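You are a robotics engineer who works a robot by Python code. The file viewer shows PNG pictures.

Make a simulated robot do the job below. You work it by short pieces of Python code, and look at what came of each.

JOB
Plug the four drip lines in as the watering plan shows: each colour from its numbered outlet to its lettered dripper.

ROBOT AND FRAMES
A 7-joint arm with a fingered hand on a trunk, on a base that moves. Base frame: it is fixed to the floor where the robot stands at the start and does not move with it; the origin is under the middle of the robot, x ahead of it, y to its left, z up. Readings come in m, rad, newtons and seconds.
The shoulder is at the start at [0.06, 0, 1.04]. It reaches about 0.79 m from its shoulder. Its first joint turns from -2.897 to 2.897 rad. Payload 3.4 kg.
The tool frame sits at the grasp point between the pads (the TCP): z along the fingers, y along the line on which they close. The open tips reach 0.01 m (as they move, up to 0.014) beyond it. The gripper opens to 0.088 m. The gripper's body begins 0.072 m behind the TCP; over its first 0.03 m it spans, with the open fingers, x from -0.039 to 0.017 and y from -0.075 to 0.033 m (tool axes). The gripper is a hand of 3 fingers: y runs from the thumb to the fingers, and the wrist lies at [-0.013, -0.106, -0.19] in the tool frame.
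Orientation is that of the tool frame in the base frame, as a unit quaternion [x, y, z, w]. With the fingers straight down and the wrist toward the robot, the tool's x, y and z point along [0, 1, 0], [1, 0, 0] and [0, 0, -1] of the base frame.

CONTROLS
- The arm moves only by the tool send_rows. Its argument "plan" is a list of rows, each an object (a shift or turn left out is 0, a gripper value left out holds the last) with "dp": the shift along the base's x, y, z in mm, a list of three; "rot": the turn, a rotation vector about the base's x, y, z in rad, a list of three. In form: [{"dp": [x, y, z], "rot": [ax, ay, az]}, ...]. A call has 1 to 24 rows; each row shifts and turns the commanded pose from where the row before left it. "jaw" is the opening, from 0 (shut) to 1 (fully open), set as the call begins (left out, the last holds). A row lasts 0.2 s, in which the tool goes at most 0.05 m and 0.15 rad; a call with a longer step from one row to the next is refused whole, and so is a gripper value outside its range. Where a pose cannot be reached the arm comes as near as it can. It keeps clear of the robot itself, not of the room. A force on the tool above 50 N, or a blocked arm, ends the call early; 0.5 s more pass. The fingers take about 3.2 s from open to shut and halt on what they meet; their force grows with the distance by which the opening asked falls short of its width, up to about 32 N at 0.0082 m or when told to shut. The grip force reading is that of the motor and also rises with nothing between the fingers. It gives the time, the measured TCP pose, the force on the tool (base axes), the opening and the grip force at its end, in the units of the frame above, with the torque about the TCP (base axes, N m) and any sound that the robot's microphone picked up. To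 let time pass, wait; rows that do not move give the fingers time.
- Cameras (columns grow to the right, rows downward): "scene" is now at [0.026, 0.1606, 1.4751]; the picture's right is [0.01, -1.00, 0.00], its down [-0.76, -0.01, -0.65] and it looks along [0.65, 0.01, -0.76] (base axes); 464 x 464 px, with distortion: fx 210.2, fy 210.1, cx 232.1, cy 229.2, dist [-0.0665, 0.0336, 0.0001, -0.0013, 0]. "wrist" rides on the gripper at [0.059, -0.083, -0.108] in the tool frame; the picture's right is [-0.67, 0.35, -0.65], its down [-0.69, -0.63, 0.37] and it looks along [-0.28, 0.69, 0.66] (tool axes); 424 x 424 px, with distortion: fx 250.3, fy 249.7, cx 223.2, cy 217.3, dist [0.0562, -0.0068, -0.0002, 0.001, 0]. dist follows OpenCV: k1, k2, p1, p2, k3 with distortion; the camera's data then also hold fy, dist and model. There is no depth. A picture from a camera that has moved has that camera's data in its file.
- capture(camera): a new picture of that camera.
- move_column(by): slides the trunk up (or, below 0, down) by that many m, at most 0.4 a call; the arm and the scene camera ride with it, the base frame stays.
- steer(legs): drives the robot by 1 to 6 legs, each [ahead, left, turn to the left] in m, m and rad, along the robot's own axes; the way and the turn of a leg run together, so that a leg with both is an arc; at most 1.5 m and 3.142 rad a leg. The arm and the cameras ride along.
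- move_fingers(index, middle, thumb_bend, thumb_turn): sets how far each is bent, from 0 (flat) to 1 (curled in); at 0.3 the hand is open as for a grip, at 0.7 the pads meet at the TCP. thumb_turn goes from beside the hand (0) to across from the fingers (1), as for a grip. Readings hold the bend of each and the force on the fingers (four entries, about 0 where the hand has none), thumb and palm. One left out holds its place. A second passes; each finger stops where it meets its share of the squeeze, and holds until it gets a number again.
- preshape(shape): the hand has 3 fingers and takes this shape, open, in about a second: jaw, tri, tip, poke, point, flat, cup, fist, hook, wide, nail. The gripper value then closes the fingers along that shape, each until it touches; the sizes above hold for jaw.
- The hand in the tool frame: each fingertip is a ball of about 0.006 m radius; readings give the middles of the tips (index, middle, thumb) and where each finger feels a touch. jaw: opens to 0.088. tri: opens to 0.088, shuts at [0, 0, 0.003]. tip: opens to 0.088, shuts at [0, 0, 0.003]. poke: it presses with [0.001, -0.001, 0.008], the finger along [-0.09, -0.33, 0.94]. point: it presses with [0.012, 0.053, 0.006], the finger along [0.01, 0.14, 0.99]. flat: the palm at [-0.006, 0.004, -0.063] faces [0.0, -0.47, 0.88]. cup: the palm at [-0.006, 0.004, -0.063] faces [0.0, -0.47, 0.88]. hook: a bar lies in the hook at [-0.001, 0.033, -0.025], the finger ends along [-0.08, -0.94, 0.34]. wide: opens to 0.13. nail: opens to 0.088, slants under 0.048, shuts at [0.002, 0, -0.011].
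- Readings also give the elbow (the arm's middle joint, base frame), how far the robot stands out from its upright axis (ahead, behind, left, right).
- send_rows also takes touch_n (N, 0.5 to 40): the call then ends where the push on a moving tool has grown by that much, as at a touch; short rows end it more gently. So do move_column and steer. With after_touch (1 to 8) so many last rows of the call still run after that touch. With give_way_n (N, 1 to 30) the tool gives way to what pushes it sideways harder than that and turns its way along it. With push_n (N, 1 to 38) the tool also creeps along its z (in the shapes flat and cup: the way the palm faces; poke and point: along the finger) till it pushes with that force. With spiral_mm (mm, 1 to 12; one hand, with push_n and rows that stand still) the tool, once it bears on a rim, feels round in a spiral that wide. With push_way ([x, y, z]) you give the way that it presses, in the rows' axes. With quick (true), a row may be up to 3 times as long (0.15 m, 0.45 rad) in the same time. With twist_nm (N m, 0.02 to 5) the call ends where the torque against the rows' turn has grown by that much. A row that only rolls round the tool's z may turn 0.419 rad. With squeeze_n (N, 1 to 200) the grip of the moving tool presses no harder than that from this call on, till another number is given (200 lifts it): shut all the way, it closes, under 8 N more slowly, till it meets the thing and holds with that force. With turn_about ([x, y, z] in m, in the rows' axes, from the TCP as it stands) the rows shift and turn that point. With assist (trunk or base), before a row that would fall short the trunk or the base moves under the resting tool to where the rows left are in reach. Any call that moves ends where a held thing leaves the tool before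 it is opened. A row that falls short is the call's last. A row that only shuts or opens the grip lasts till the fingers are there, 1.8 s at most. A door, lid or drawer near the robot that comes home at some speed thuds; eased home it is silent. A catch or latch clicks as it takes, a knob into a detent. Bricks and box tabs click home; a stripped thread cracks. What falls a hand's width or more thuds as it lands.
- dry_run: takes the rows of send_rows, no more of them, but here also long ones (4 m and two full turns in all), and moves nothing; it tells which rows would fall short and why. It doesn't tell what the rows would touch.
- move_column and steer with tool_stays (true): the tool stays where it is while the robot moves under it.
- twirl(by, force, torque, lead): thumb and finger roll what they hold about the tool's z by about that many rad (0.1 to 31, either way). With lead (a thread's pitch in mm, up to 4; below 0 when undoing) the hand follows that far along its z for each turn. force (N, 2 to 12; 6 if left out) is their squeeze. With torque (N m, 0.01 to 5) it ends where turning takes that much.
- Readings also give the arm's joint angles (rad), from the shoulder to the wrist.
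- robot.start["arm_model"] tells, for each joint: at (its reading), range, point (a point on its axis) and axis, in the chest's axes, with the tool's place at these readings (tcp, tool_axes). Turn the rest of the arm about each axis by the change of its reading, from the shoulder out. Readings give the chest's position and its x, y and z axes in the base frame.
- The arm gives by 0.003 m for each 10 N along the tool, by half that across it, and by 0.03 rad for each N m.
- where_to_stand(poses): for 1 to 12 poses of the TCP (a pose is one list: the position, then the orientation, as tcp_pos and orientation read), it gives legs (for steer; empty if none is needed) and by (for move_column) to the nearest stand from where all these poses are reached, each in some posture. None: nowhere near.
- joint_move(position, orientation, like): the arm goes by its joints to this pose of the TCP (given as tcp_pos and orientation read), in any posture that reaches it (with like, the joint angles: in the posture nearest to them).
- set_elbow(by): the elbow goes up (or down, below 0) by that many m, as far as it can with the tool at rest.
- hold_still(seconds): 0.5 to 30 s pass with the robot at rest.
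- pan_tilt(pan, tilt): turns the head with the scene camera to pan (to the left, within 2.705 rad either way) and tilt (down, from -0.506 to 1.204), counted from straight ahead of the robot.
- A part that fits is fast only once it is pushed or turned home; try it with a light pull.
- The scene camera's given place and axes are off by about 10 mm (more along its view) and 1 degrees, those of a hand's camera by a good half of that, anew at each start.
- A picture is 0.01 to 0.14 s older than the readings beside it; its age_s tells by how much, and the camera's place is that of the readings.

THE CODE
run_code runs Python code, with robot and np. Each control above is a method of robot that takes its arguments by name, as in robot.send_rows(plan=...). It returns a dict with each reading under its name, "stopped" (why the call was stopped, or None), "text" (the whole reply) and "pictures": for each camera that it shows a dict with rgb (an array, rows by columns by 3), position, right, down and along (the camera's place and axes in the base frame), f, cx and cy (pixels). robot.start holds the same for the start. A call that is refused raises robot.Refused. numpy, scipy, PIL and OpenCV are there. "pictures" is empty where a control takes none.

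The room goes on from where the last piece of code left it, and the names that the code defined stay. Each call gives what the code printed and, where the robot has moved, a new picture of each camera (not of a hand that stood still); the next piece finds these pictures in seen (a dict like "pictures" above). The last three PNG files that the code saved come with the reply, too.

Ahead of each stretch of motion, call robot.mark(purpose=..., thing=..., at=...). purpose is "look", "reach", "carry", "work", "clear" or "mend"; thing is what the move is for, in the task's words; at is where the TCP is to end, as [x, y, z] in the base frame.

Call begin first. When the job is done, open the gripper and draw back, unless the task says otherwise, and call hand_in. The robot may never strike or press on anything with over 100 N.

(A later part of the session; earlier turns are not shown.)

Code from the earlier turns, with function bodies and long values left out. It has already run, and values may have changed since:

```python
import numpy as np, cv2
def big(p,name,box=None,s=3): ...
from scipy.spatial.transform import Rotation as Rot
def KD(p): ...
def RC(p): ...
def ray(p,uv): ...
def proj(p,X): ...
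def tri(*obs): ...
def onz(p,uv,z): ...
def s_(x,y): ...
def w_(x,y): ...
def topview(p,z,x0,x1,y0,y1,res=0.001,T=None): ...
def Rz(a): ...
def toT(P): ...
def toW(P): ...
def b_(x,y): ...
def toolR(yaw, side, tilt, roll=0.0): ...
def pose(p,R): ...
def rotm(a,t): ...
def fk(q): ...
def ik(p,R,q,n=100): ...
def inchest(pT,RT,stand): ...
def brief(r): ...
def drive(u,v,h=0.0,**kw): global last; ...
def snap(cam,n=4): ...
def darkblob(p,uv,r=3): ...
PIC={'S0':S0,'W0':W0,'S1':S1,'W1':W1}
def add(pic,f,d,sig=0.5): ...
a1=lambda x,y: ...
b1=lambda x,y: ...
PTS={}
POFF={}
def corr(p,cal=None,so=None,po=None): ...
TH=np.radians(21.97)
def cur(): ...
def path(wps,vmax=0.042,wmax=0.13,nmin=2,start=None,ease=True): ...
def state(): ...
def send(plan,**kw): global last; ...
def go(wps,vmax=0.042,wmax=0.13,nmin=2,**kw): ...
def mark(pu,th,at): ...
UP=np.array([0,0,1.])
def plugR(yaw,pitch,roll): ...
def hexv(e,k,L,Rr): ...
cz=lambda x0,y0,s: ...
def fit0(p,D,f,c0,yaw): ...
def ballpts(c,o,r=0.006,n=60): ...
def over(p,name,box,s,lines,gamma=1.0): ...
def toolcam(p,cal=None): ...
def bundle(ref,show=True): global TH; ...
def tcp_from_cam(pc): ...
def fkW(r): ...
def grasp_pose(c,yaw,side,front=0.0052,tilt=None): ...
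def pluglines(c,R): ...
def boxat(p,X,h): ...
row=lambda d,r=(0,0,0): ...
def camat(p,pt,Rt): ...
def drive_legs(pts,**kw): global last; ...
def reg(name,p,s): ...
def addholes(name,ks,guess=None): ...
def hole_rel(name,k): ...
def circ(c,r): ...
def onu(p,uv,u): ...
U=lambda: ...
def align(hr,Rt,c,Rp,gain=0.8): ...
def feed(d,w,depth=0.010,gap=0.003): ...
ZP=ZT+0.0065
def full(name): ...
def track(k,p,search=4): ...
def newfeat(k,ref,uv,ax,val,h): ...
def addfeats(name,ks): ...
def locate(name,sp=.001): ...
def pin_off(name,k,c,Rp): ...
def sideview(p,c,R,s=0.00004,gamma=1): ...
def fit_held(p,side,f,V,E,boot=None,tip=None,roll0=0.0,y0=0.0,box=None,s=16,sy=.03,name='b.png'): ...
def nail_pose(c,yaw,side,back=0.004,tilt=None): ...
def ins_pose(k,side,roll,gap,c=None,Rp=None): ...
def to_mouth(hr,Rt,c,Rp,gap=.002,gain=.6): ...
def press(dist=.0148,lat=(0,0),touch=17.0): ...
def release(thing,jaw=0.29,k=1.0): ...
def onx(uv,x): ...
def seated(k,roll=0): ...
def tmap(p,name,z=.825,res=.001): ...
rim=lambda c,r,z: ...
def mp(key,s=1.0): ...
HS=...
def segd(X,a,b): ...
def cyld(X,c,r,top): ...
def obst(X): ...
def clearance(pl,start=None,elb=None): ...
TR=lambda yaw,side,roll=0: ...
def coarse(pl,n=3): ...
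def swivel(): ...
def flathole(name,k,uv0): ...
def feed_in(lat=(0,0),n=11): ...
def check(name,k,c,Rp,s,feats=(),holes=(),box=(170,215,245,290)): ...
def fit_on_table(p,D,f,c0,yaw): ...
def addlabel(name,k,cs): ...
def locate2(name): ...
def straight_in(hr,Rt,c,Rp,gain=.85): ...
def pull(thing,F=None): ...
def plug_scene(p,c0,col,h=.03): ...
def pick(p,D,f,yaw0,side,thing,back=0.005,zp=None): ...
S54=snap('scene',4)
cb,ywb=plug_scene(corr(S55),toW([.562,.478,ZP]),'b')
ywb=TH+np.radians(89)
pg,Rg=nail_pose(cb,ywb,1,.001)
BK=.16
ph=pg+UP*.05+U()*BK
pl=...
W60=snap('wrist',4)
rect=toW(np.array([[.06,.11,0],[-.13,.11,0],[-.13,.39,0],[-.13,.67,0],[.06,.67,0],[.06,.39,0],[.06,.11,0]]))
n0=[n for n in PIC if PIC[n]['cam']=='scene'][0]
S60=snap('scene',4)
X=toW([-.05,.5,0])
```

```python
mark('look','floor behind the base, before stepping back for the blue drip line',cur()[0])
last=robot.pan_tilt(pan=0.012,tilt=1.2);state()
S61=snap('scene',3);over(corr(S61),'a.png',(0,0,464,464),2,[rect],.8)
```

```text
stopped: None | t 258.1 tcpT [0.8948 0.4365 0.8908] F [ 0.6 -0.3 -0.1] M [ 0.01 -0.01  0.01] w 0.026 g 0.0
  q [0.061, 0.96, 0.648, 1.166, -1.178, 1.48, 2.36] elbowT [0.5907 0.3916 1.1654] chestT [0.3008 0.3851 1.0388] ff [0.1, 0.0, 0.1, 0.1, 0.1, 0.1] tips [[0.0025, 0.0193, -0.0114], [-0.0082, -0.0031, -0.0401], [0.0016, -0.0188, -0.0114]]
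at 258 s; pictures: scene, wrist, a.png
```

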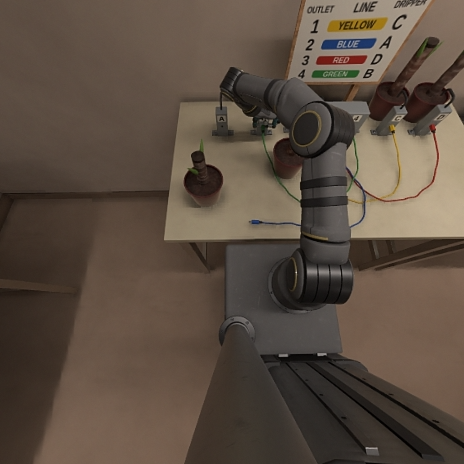

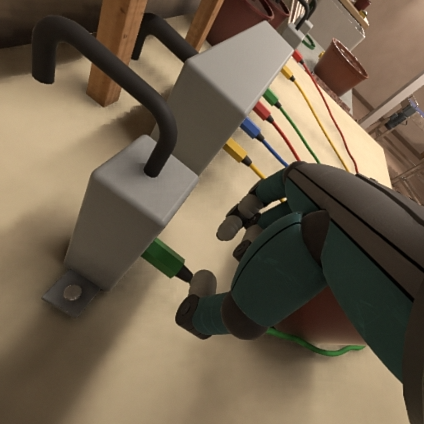

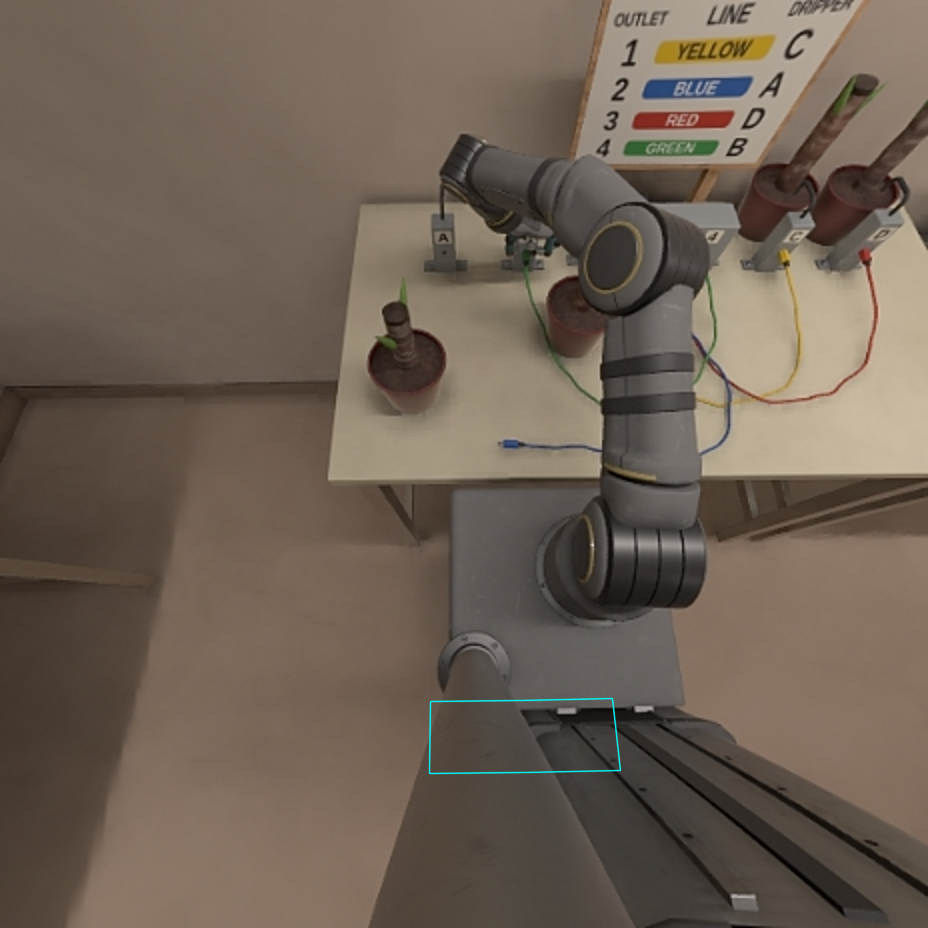

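```python
mark('reach','blue drip line, left plug',pg)
send(pl)
assert not last['stopped']
x,y,hd=last['robot x, y, heading'];c=toT(np.r_[(np.array(last['chest position'][:2])+[x,y])/2,0])[:2]
d=toT(pg-cur()[0]);print(d)
drive_legs([(c[0]+d[0],c[1]+d[1])])
W62=snap('wrist',4);S62=snap('scene',3)
bx=boxat(corr(W62),cb,35);print(bx);big(W62,'a.png',bx,12)
```

```text
stopped: None | t 261.5 tcpT [0.7232 0.4766 0.8681] F [-0.8  0.4 -0.3] M [-0.01  0.06 -0.03] w 0.026 g 0.1
  q [1.025, 0.279, 1.178, 2.47, -2.424, 0.157, 2.548] elbowT [0.4326 0.3277 1.2833] chestT [0.3004 0.3847 1.0389] ff [0.0, 0.0, 0.0, 0.1, 0.0, 0.1] tips [[0.0025, 0.0193, -0.0114], [-0.0082, -0.0031, -0.0401], [0.0016, -0.0188, -0.0114]]
   ["joints allow a turn about the tool's z of: [0.0, -5.934]"]
[-0.1604  0.0004 -0.0512]
stopped: None | t 263.2 tcpT [0.5632 0.4772 0.8699] F [-0.3 -0.8  0.4] M [-0.02  0.01 -0.01] w 0.026 g 0.0
  q [1.025, 0.281, 1.178, 2.47, -2.424, 0.159, 2.546] elbowT [0.2745 0.3253 1.2865] chestT [0.1403 0.3868 1.0384] ff [0.1, 0.0, 0.0, 0.1, 0.0, 0.1] tips [[0.0025, 0.0193, -0.0114], [-0.0082, -0.0031, -0.0401], [0.0016, -0.0188, -0.0114]]
base [0.1395 0.3868 0.    ] 0.0007942441569706582 [0.475, 0.27, 0.245, 0.27]
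(143, 250, 213, 320)
at 263 s; pictures: scene, wrist, a.png
```

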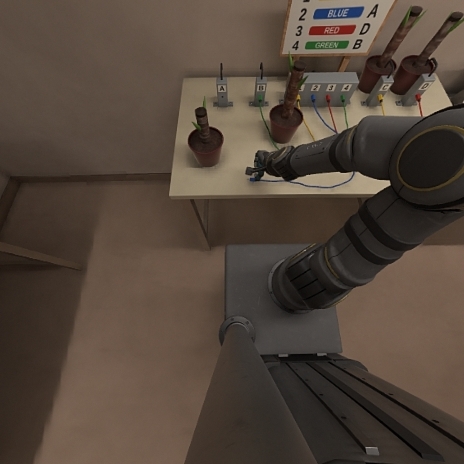

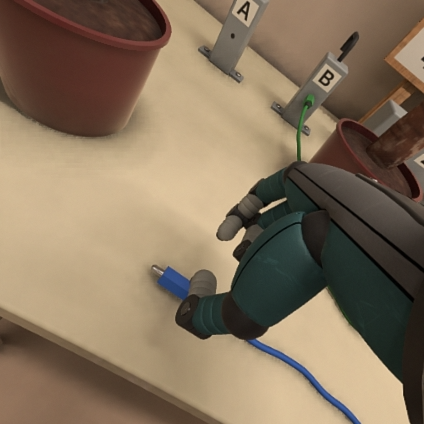

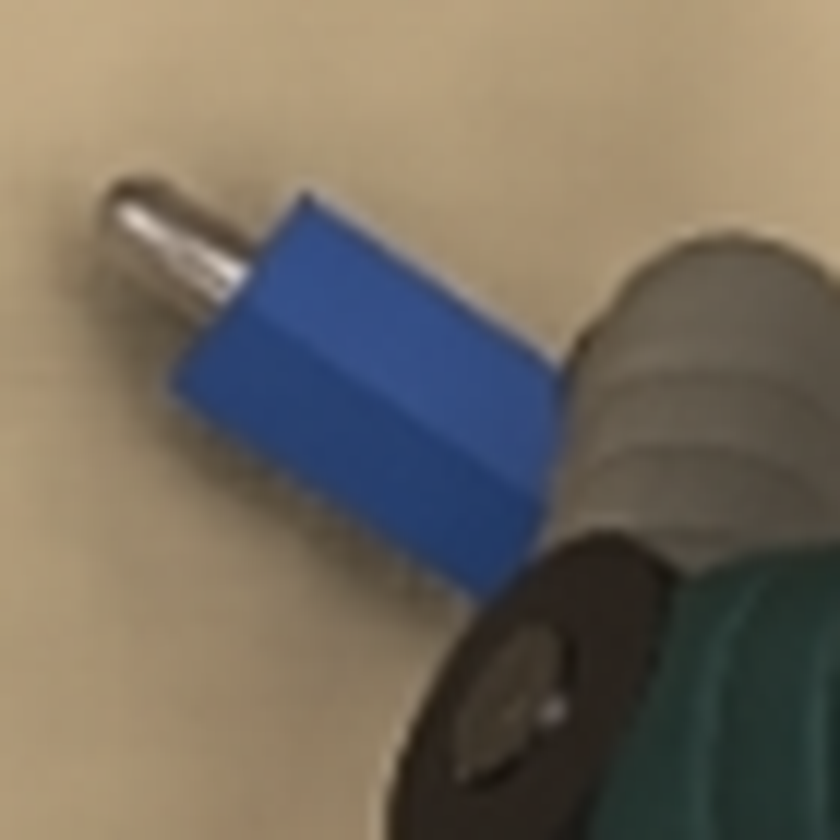

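```python
Db={(1,0):(168,390),(1,1):(243,298),(1,2):(305,190),'tip':(108,195),('e',0):(475,600),('e',1):(540,497),('e',2):(560,372)}
pc=corr(W62);pt,Rt=tcp_from_cam(pc);pz=np.r_[pt[:2],(pt[2]+cur()[0][2])/2];pr=camat(W62,pz,Rt)
c,yw=fit_on_table(pr,Db,cz(143,250,12),np.r_[pz[:2],ZP-.0008],ywb)
pg,Rg=nail_pose(c,yw,1,.001);d=pg-pz;w=Rot.from_matrix(Rg@Rt.T).as_rotvec();print(toT(d),w)
print(robot.dry_run(plan=[row(d/2,w/2)]*2+[row([0,0,-.008]),row([0,0,.06])])['text'])
print([ (j['range']) for j in robot.start['arm_model']['joints']] if 'joints' in robot.start['arm_model'] else robot.start['arm_model'])
print(swivel())
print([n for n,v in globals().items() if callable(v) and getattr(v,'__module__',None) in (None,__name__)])
```

```text
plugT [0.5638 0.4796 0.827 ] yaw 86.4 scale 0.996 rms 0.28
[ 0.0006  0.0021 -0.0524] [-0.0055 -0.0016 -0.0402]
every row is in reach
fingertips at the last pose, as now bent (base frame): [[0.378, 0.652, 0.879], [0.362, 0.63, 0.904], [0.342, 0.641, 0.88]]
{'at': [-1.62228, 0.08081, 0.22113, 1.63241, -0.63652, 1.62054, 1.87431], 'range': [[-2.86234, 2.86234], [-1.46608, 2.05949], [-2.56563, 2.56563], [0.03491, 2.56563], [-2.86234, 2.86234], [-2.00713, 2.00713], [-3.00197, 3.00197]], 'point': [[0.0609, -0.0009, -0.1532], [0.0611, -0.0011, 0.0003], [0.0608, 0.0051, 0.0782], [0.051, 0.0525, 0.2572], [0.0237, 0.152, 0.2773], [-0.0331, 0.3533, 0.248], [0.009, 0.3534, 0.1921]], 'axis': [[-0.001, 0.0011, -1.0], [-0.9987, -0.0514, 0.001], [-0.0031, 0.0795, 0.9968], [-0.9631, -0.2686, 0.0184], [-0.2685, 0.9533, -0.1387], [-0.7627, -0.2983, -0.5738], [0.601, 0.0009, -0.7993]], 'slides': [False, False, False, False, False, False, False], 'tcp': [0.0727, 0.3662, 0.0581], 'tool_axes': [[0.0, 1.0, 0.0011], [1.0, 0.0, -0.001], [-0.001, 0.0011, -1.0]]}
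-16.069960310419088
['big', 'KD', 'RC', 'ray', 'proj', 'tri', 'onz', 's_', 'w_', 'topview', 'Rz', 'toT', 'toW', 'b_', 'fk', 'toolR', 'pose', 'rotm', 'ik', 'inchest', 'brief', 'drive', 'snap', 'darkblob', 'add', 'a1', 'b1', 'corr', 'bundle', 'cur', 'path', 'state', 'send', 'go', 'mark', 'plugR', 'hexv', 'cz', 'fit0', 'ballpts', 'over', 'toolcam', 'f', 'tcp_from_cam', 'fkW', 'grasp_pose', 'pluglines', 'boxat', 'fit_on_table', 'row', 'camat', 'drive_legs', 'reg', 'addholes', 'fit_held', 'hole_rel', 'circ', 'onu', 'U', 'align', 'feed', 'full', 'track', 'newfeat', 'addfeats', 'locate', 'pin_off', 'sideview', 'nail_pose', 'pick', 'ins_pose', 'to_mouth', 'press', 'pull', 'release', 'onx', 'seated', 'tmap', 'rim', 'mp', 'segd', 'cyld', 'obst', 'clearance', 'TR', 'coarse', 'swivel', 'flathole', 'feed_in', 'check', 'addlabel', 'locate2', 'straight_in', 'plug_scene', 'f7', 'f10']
at 263 s; pictures: scene, wrist
```

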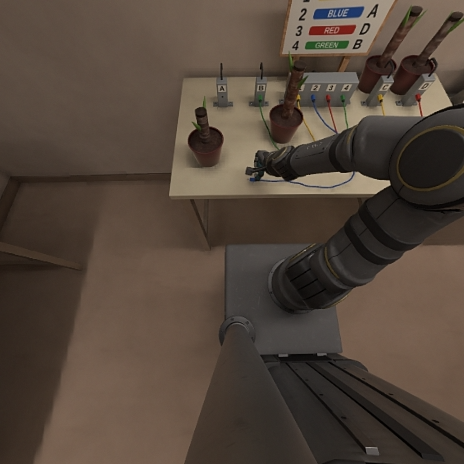

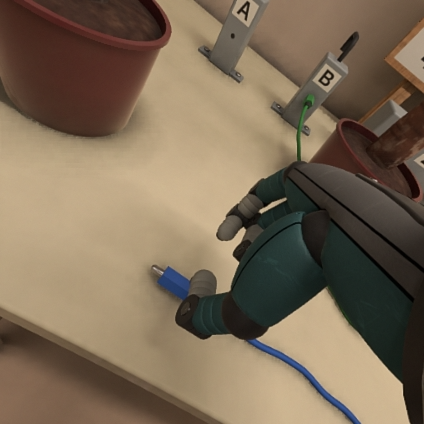

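```python
pick(W62,Db,cz(143,250,12),ywb,1,'blue drip line, left plug',back=.001)
W63=snap('wrist',4);S63=snap('scene',3);print(swivel())
over(toolcam(W63),'a.png',(170,215,245,290),14,[],.7)
tmap(corr(S63),'b.png')
```

```text
plugT [0.5638 0.4796 0.827 ] yaw 86.4 scale 0.996 rms 0.28
d [ 0.0006  0.0021 -0.0524] w [-0.0055 -0.0016 -0.0402]
stopped: stopped in row 10: the force on the tool changed by as much as was asked; the commanded pose now lies on the row's line, as far along as the tool got | t 266.7 tcpT [0.5631 0.479  0.8152] F [-0.  -0.3  0.9] M [0.   0.03 0.  ] w 0.026 g 0.1
  q [0.866, 0.607, 1.023, 2.461, -2.477, 0.464, 2.459] elbowT [0.331  0.2824 1.2424] chestT [0.1408 0.3866 1.0387] ff [0.5, 0.3, 0.0, 0.0, 0.5, 0.0] tips [[0.0002, 0.0188, -0.0104], [-0.0082, -0.0031, -0.0401], [0.0016, -0.0188, -0.0114]]
   ['touch: [[-0.0027, 0.0146, -0.005], -, [-0.002, -0.018, -0.0052]]', "joints allow a turn about the tool's z of: [3.665, -5.934]", "stopped in row 10: the force on the tool changed by as much as was asked; the commanded pose now lies on the row's line, as far along as the tool got"]
stopped: None | t 267.5 tcpT [0.5633 0.479  0.8154] F [-1.4 -0.8  4.6] M [-0.    0.05  0.01] w 0.0259 g 0.0
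  q [0.864, 0.607, 1.021, 2.459, -2.473, 0.463, 2.457] elbowT [0.3299 0.2806 1.2431] chestT [0.1405 0.3865 1.0387] ff [0.0, 0.0, 0.1, 0.0, 3.8, 0.0] tips [[0.0002, 0.0188, -0.0104], [-0.0082, -0.0031, -0.0401], [0.0013, -0.0193, -0.0115]]
   ['mean force: [0.57, -0.56, 2.25]', 'touch: [-, -, [-0.0022, -0.0161, -0.0046]]', "joints allow a turn about the tool's z of: [3.665, -5.934]"]
stopped: None | t 270.0 tcpT [0.5632 0.4791 0.8147] F [-1.7 -1.   3.9] M [-0.06  0.04  0.01] w 0.0079 g 11.8
  q [0.864, 0.613, 1.021, 2.459, -2.475, 0.466, 2.456] elbowT [0.3319 0.2801 1.2427] chestT [0.1404 0.3865 1.0387] ff [9.0, 0.0, 0.1, 0.1, 12.4, 0.1] tips [[0.0054, 0.0076, -0.0116], [-0.0087, -0.0017, -0.0483], [0.0021, -0.0132, -0.0119]]
   ['mean force: [-0.46, -0.62, 3.3]', 'touch: [[0.0043, 0.0049, -0.0118], -, [0.0017, -0.0088, -0.0103]]', "joints allow a turn about the tool's z of: [3.665, -5.934]"]
-29.843639132970715
at 270 s; pictures: scene, wrist, a.png, b.png
```

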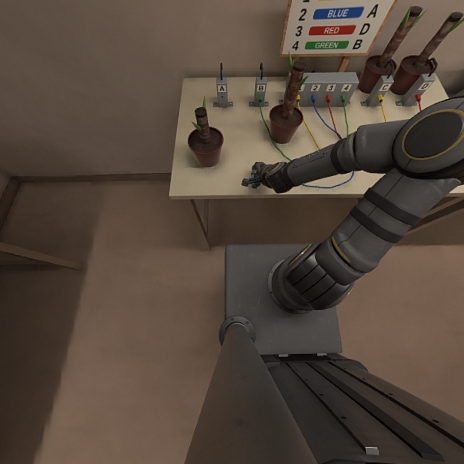

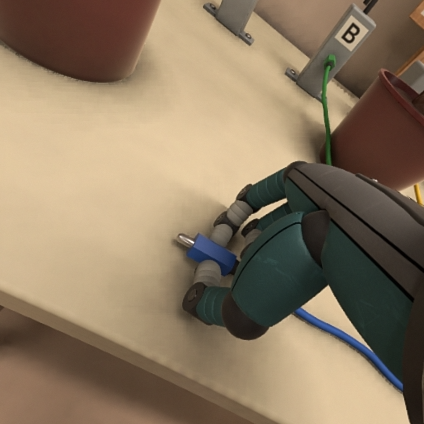

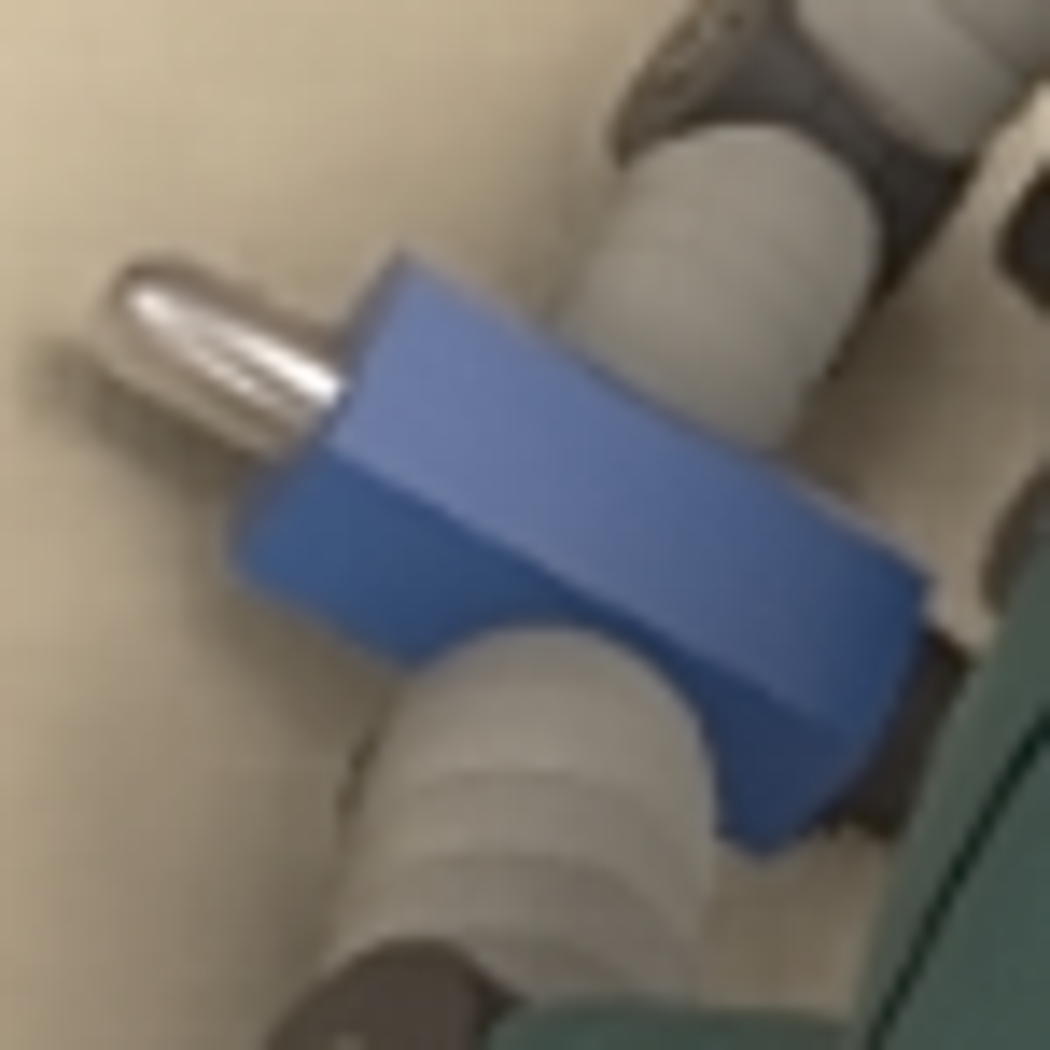

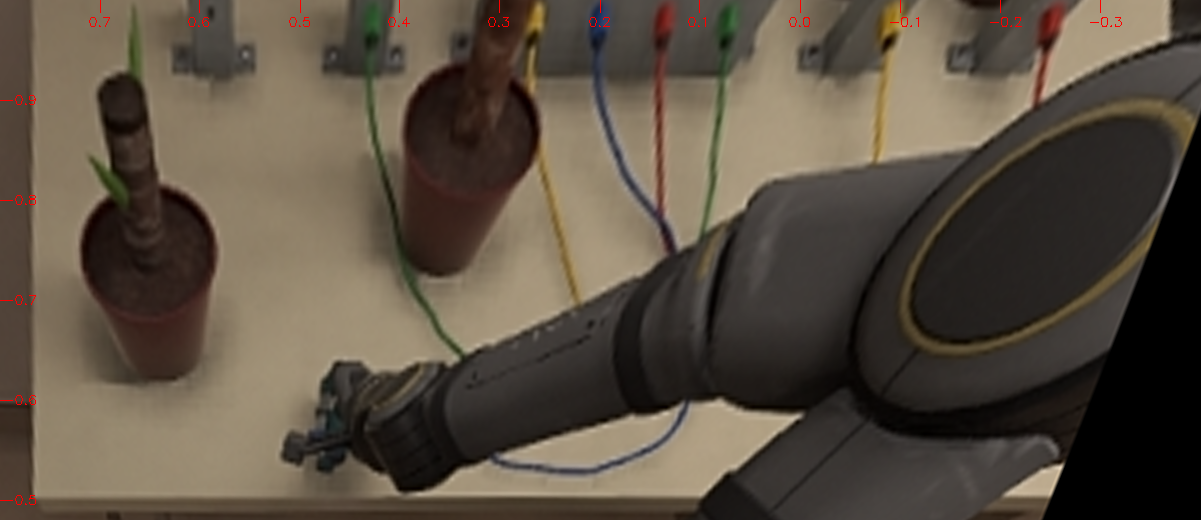

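```python
cP,RP_=fit_held(W63,1,cz(170,215,14),{(1,2):(408,258),(1,1):(325,445),(1,0):(228,565),(-1,2):(930,585),(-1,1):(858,750),(-1,0):(765,860)},[(0,(350,642))],y0=-.0026,roll0=-.25)
pc=corr(W60)
def onv(p,uv,v):
    o=toT(p['position']);X=onu(p,uv,.93);d=X-o;return o+d*(v-o[1])/d[1]
for uv in [(152,170),(167,135),(163,108),(145,85),(110,60),(70,33),(48,24),(43,45),(43,78)]: print(uv,(onv(pc,np.array(uv,float),.4354)-toT(PTS['hB'])).round(3))
big(S63,'a.png',(225,140,305,220),11)
big(S54,'b.png',(75,290,165,380),10)
big(S61,'c.png',(200,55,290,145),10)
```

```text
held: c [  5.   -2.5 -11.5] yaw,pitch,roll [  4.8  -0.6 -13. ] res [-0.1  1.9 -0.5 -0.9 -0.5  0.2  0.5 -0.5  1.1  0.4 -1.   1.2 -0.9  0.3  2.8]
(152, 170) [0.02  0.    0.057]
(167, 135) [0.022 0.    0.078]
(163, 108) [0.027 0.    0.086]
(145, 85) [0.036 0.    0.088]
(110, 60) [0.049 0.    0.087]
(70, 33) [0.064 0.    0.085]
(48, 24) [0.071 0.    0.082]
(43, 45) [0.073 0.    0.073]
(43, 78) [0.072 0.    0.06 ]
at 270 s; pictures: a.png, b.png, c.png
```

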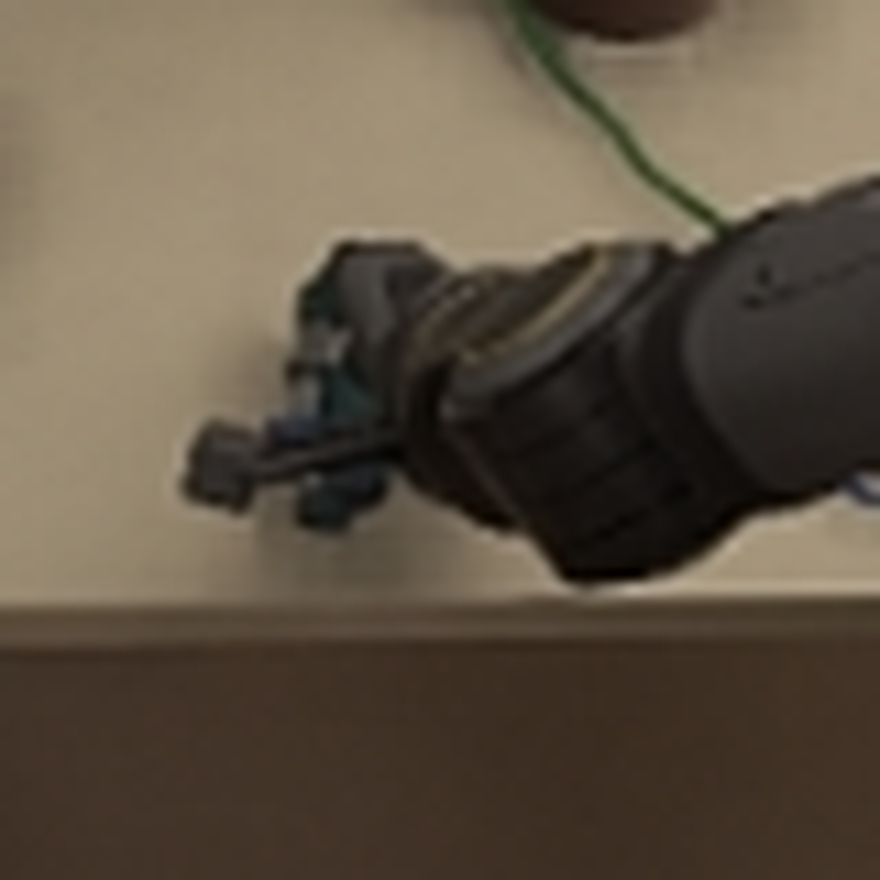

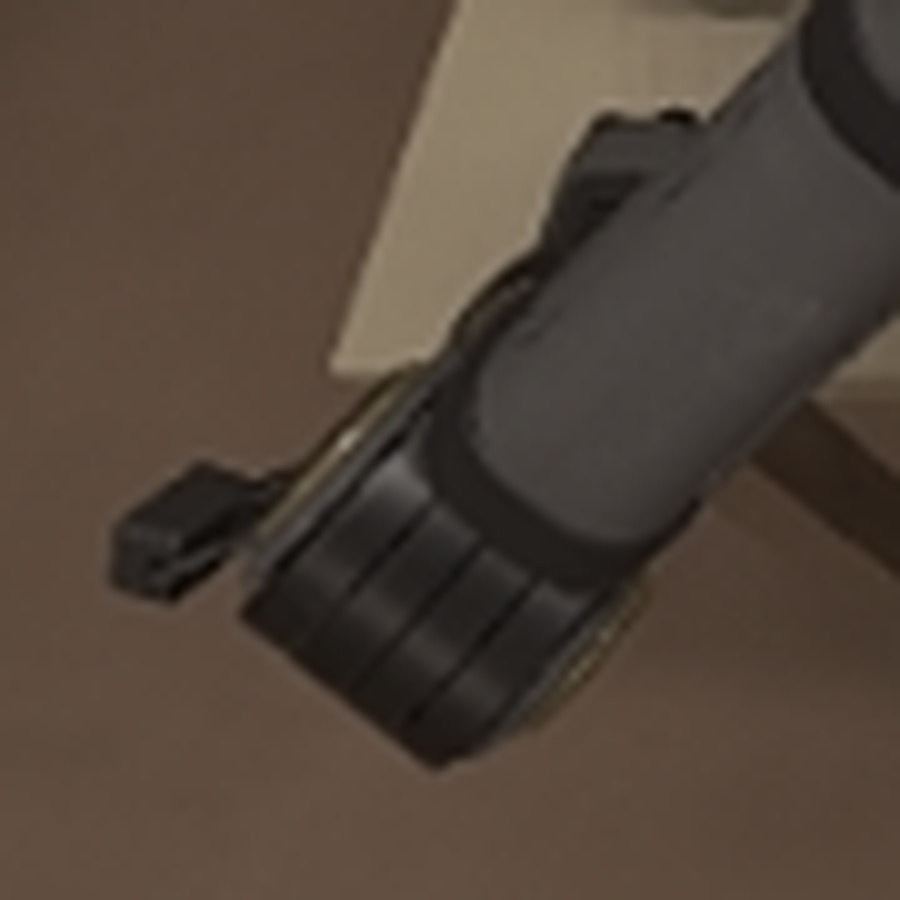

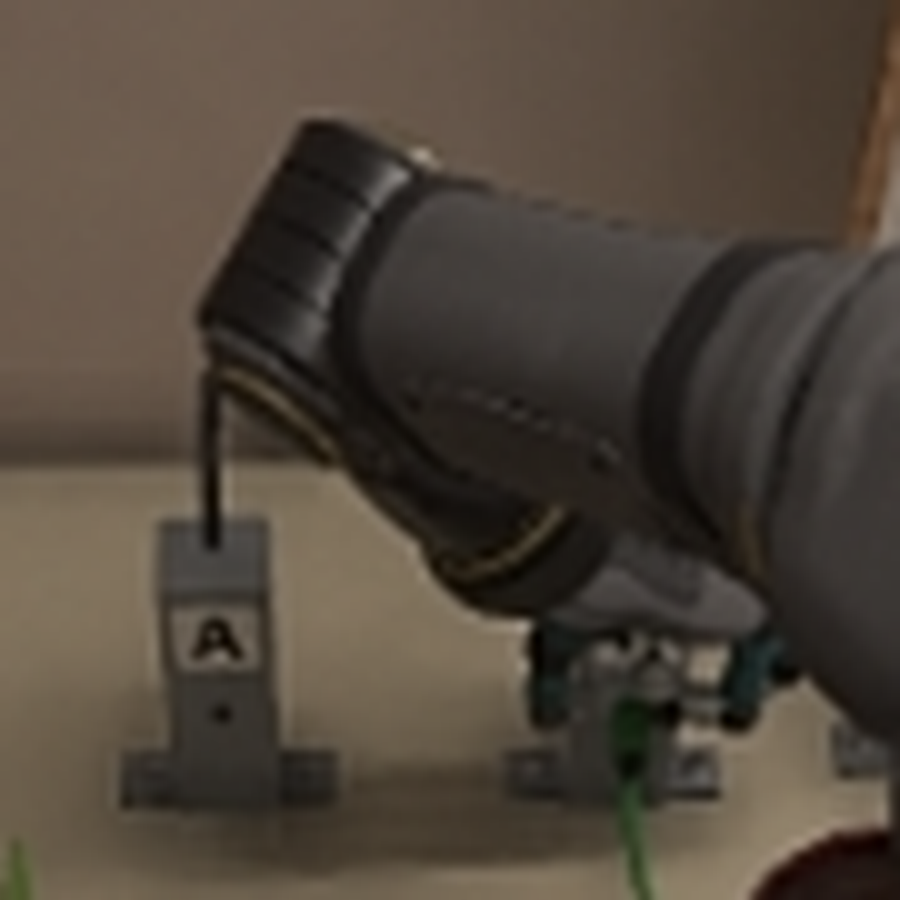

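```python
p,R=cur()
wps=[(toW([.570,.483,.865]),TR(76,1,3)),(toW([.595,.492,.915]),TR(38,1,22))]
pl=[row([0,0,.003]),row([0,0,.007])]+path(wps,vmax=.03,start=(p+.01*UP,R))
print(len(pl));clearance(pl,elb=(-40,-20,0));print(robot.dry_run(plan=pl)['text'])
DB=toW([.162,.027,0]);s1=wps[-1]
clearance([row(DB/10)]*10,start=s1)
sv=last['chest position'];last['chest position']=np.array(sv)+DB
s2=(s1[0]+DB,s1[1])
pi,Ri=ins_pose('hA',1,33,.042,cP);print(toT(pi),toT(pi+Ri@np.array([.059,-.083,-.108])))
pl2=path([(toW([.815,.562,.90]),TR(16,1,30)),(pi,Ri)],vmax=.025,start=s2)
for e in (-60,-40,-20,0): clearance(pl2,start=s2,elb=(e,))
pf,Rf=ins_pose('hA',1,33,-.010,cP)
print(np.linalg.norm(toT(pf+Rf@np.array([-.013,-.106,-.19]))-toT(last['chest position'])-[.061,0,0]))
print([ (j,(toT(pf+Rf@np.array(c_)-PTS['hA'])).round(3),r_) for j,(c_,r_) in enumerate(HS)])
last['chest position']=sv
```

```text
11
{}
every row is in reach
fingertips at the last pose, as now bent (base frame): [[0.396, 0.667, 0.922], [0.387, 0.646, 0.957], [0.378, 0.674, 0.93]]
{'potB': (np.float64(0.058), 7, 2), 'stemB': (np.float64(0.069), 9, 9), 'potA': (np.float64(0.054), 6, 5), 'stemA': (np.float64(0.059), 4, 13), 'leafA': (np.float64(0.045), 6, 13)}
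[0.86   0.5899 0.8579] [0.8911 0.5947 1.003 ]
{'potB': (np.float64(0.064), 0, 2), 'stemB': (np.float64(0.063), 7, 'arm-60'), 'leafB': (np.float64(0.069), 7, 'arm-60'), 'potA': (np.float64(0.063), 0, 5), 'stemA': (np.float64(0.078), 2, 11), 'leafA': (np.float64(0.057), 6, 12)}
{'potB': (np.float64(0.064), 0, 2), 'stemB': (np.float64(0.073), 0, 9), 'potA': (np.float64(0.063), 0, 5), 'stemA': (np.float64(0.078), 2, 11), 'leafA': (np.float64(0.057), 6, 12)}
{'potB': (np.float64(0.064), 0, 2), 'stemB': (np.float64(0.073), 0, 9), 'potA': (np.float64(0.063), 0, 5), 'stemA': (np.float64(0.078), 2, 11), 'leafA': (np.float64(0.057), 6, 12)}
{'potB': (np.float64(0.064), 0, 2), 'stemB': (np.float64(0.073), 0, 9), 'potA': (np.float64(0.063), 0, 5), 'stemA': (np.float64(0.078), 2, 11), 'leafA': (np.float64(0.056), 7, 'arm0')}
0.5183462067749892
[(0, array([-0.015, -0.017, -0.013]), 0.008), (1, array([-0.016, -0.028, -0.01 ]), 0.009), (2, array([-0.019, -0.045, -0.001]), 0.01), (3, array([-0.028, -0.05 ,  0.035]), 0.013), (4, array([-0.016,  0.015,  0.008]), 0.008), (5, array([-0.018,  0.026,  0.028]), 0.011), (6, array([-0.026,  0.012,  0.052]), 0.014), (7, array([-0.033, -0.007,  0.08 ]), 0.018), (8, array([-0.031, -0.02 ,  0.004]), 0.012), (9, array([-0.048, -0.04 ,  0.057]), 0.03), (10, array([-0.052, -0.024,  0.087]), 0.032), (11, array([-0.059, -0.011,  0.13 ]), 0.042), (12, array([-0.073, -0.005,  0.198]), 0.045), (13, array([0.018, 0.011, 0.143]), 0.022), (14, array([-0.021, -0.   ,  0.143]), 0.015), (15, array([-0.001,  0.   , -0.001]), 0.012), (16, array([-0.028,  0.004, -0.007]), 0.012)]
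at 270 s; pictures: scene, wrist
```

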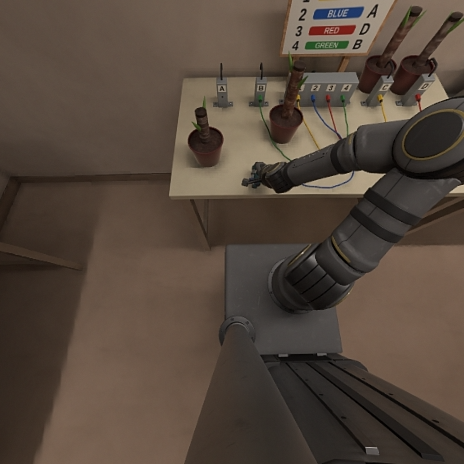

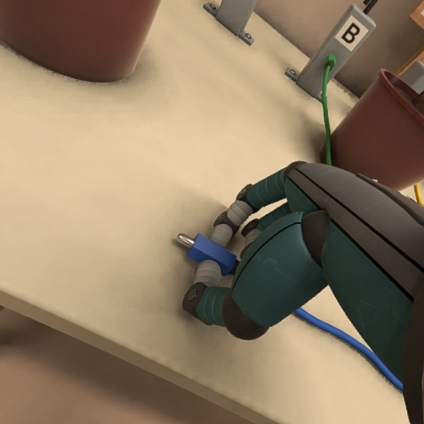

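```python
wps=[(toW([.570,.484,.865]),TR(76,1,3)),(toW([.595,.497,.915]),TR(38,1,22))]
pl=[row([0,0,.003]),row([0,0,.007])]+path(wps,vmax=.03,start=(p+.01*UP,R))
assert 'every row' in robot.dry_run(plan=pl)['text']
mark('carry','blue drip line, left plug to dripper A',pi)
send(pl,squeeze_n=16)
assert not last['stopped'] and last['gripper_width']>.005 and last['finger forces'][4]>3
drive_legs([(.301,.402)])
print(swivel())
W64=snap('wrist',4);S64=snap('scene',3);reg('W64',W64,7);POFF['W64']=np.zeros(6)
over(toolcam(W64),'a.png',(170,215,245,290),14,[],.7)
tmap(corr(S64),'b.png')
pc=corr(W64);print(proj(pc,PTS['hA']))
```

```text
stopped: None | t 272.7 tcpT [0.5955 0.4974 0.9137] F [0.5 0.9 0.1] M [ 0.04 -0.    0.02] w 0.0069 g 6.6
  q [0.661, 0.332, 1.047, 2.065, -0.735, 0.749, 1.859] elbowT [0.2972 0.3459 1.2797] chestT [0.1409 0.3868 1.0387] ff [6.4, 0.0, 0.1, 0.0, 6.3, 0.0] tips [[0.0034, 0.0074, -0.0093], [-0.0066, -0.0018, -0.0492], [0.0033, -0.0136, -0.0109]]
   ['touch: [[0.0025, 0.0049, -0.0111], -, [0.0025, -0.0084, -0.0102]]', "joints allow a turn about the tool's z of: [2.269, -4.712]"]
stopped: None | t 274.4 tcpT [0.7558 0.514  0.9142] F [ 0.2  0.6 -0.4] M [-0.01 -0.01  0.02] w 0.0069 g 7.3
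  q [0.661, 0.332, 1.047, 2.065, -0.735, 0.749, 1.859] elbowT [0.4585 0.3627 1.2799] chestT [0.2996 0.4023 1.0397] ff [6.5, 0.1, 0.0, 0.0, 6.3, 0.0] tips [[0.0034, 0.0074, -0.0093], [-0.0066, -0.0018, -0.0492], [0.0033, -0.0136, -0.0109]]
   ['touch: [[0.0045, 0.0049, -0.0119], -, [0.0032, -0.0087, -0.0097]]']
base [0.3014 0.3989 0.    ] -0.0032057558430293454 [0.491, 0.271, 0.253, 0.266]
-17.153892207020327
[[11.858  69.8643]]
at 275 s; pictures: scene, wrist, a.png, b.png
```

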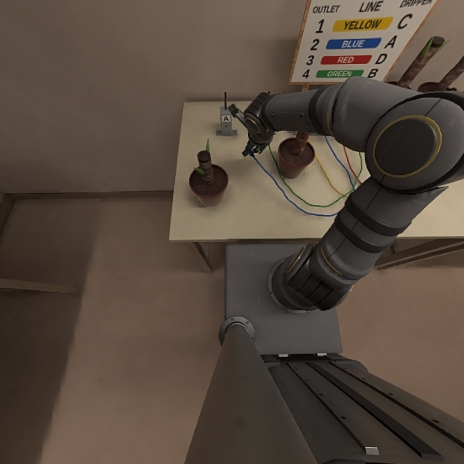

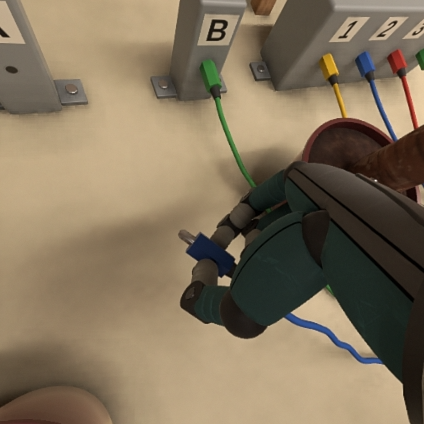

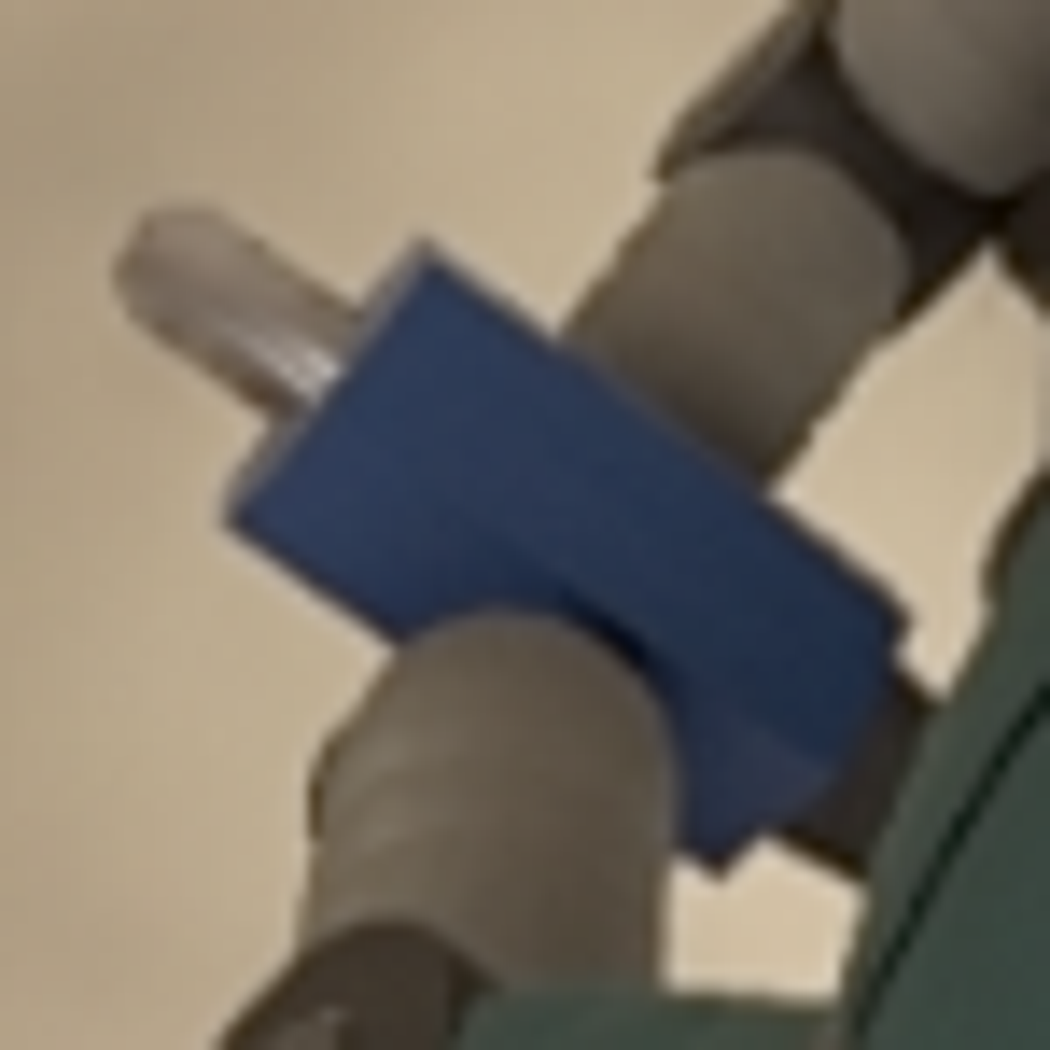

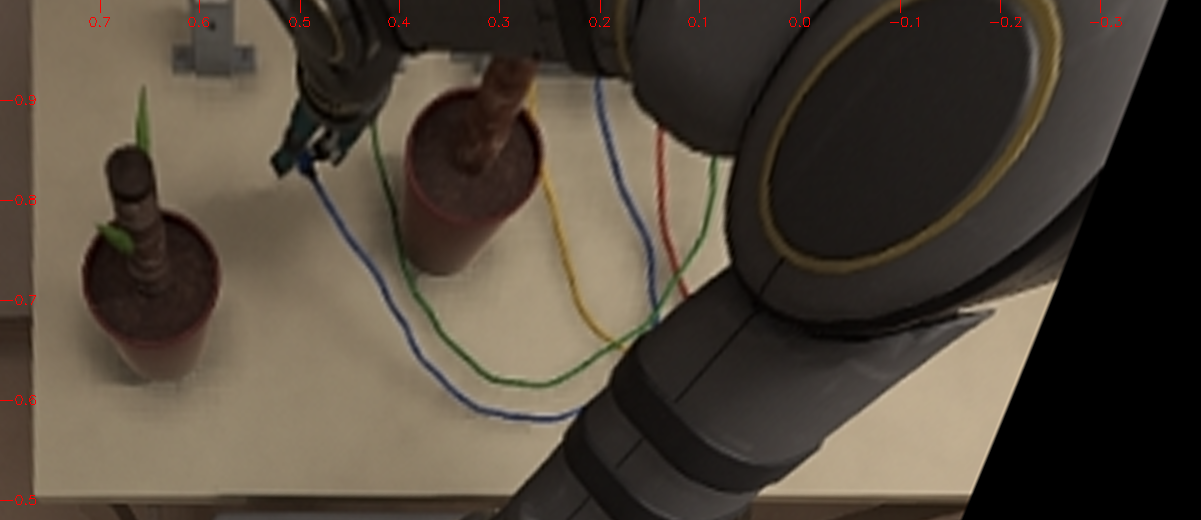

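```python
cP,RP_=fit_held(W64,1,cz(170,215,14),{(1,0):(222,525),(1,2):(428,268),(-1,1):(832,778),(-1,2):(912,622),(-1,0):(718,880)},[(3,(520,310)),(3,(830,543)),(0,(350,617))],y0=-.0026,roll0=-.25)
pi,Ri=ins_pose('hA',1,33,.044,cP)
pl2=path([(toW([.815,.565,.90]),TR(16,1,30)),(pi,Ri)],vmax=.022)
clearance(pl2,elb=(-40,-10));t=robot.dry_run(plan=pl2+[row(U()*.062,toW([0,.08,0]))])['text'];print(len(pl2),t)
assert 'every row' in t
mark('carry','blue drip line, left plug to dripper A',pi)
send(pl2);print(swivel())
W65=snap('wrist',4);reg('W65',W65,7);POFF['W65']=np.zeros(6)
pc=corr(W65);bx=boxat(pc,PTS['hA']+UP*.028,50);print(proj(pc,PTS['hA']),bx)
over(pc,'a.png',bx,10,[np.array([PTS['hA']])],.7)
over(toolcam(W65),'b.png',(170,215,245,290),14,[],.7)
```

```text
held: c [  5.1  -2.4 -10.8] yaw,pitch,roll [  0.1  -4.8 -11.5] res [-0.5  0.3  0.5 -2.2  0.5  0.   0.5 -0.6 -0.7  0.9 -0.2  0.   1.1  0.7  0.1]
{'potB': (np.float64(0.06), 0, 2), 'stemB': (np.float64(0.068), 0, 9), 'potA': (np.float64(0.064), 1, 5), 'stemA': (np.float64(0.077), 3, 11), 'leafA': (np.float64(0.056), 7, 12)}
9 every row is in reach
fingertips at the last pose, as now bent (base frame): [[0.658, 0.863, 0.862], [0.646, 0.847, 0.899], [0.652, 0.88, 0.874]]
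stopped: None | t 276.8 tcpT [0.8565 0.5882 0.8582] F [-0.1  0.6 -0.2] M [ 0.01  0.02 -0.01] w 0.0067 g 6.9
  q [0.115, 0.846, 0.726, 1.457, -0.834, 0.99, 2.566] elbowT [0.5738 0.3975 1.1945] chestT [0.2997 0.4025 1.0396] ff [8.0, 0.0, 0.0, 0.0, 7.6, 0.0] tips [[0.0036, 0.0082, -0.0095], [-0.0066, -0.0018, -0.0492], [0.0033, -0.0136, -0.0109]]
   ['touch: [[0.0043, 0.0048, -0.011], -, [0.0038, -0.0095, -0.0102]]', "joints allow a turn about the tool's z of: [1.222, -0.873]"]
-30.49002524393762
[[ 95.9438 186.7222]] (26, 121, 126, 221)
at 277 s; pictures: scene, wrist, a.png, b.png
```

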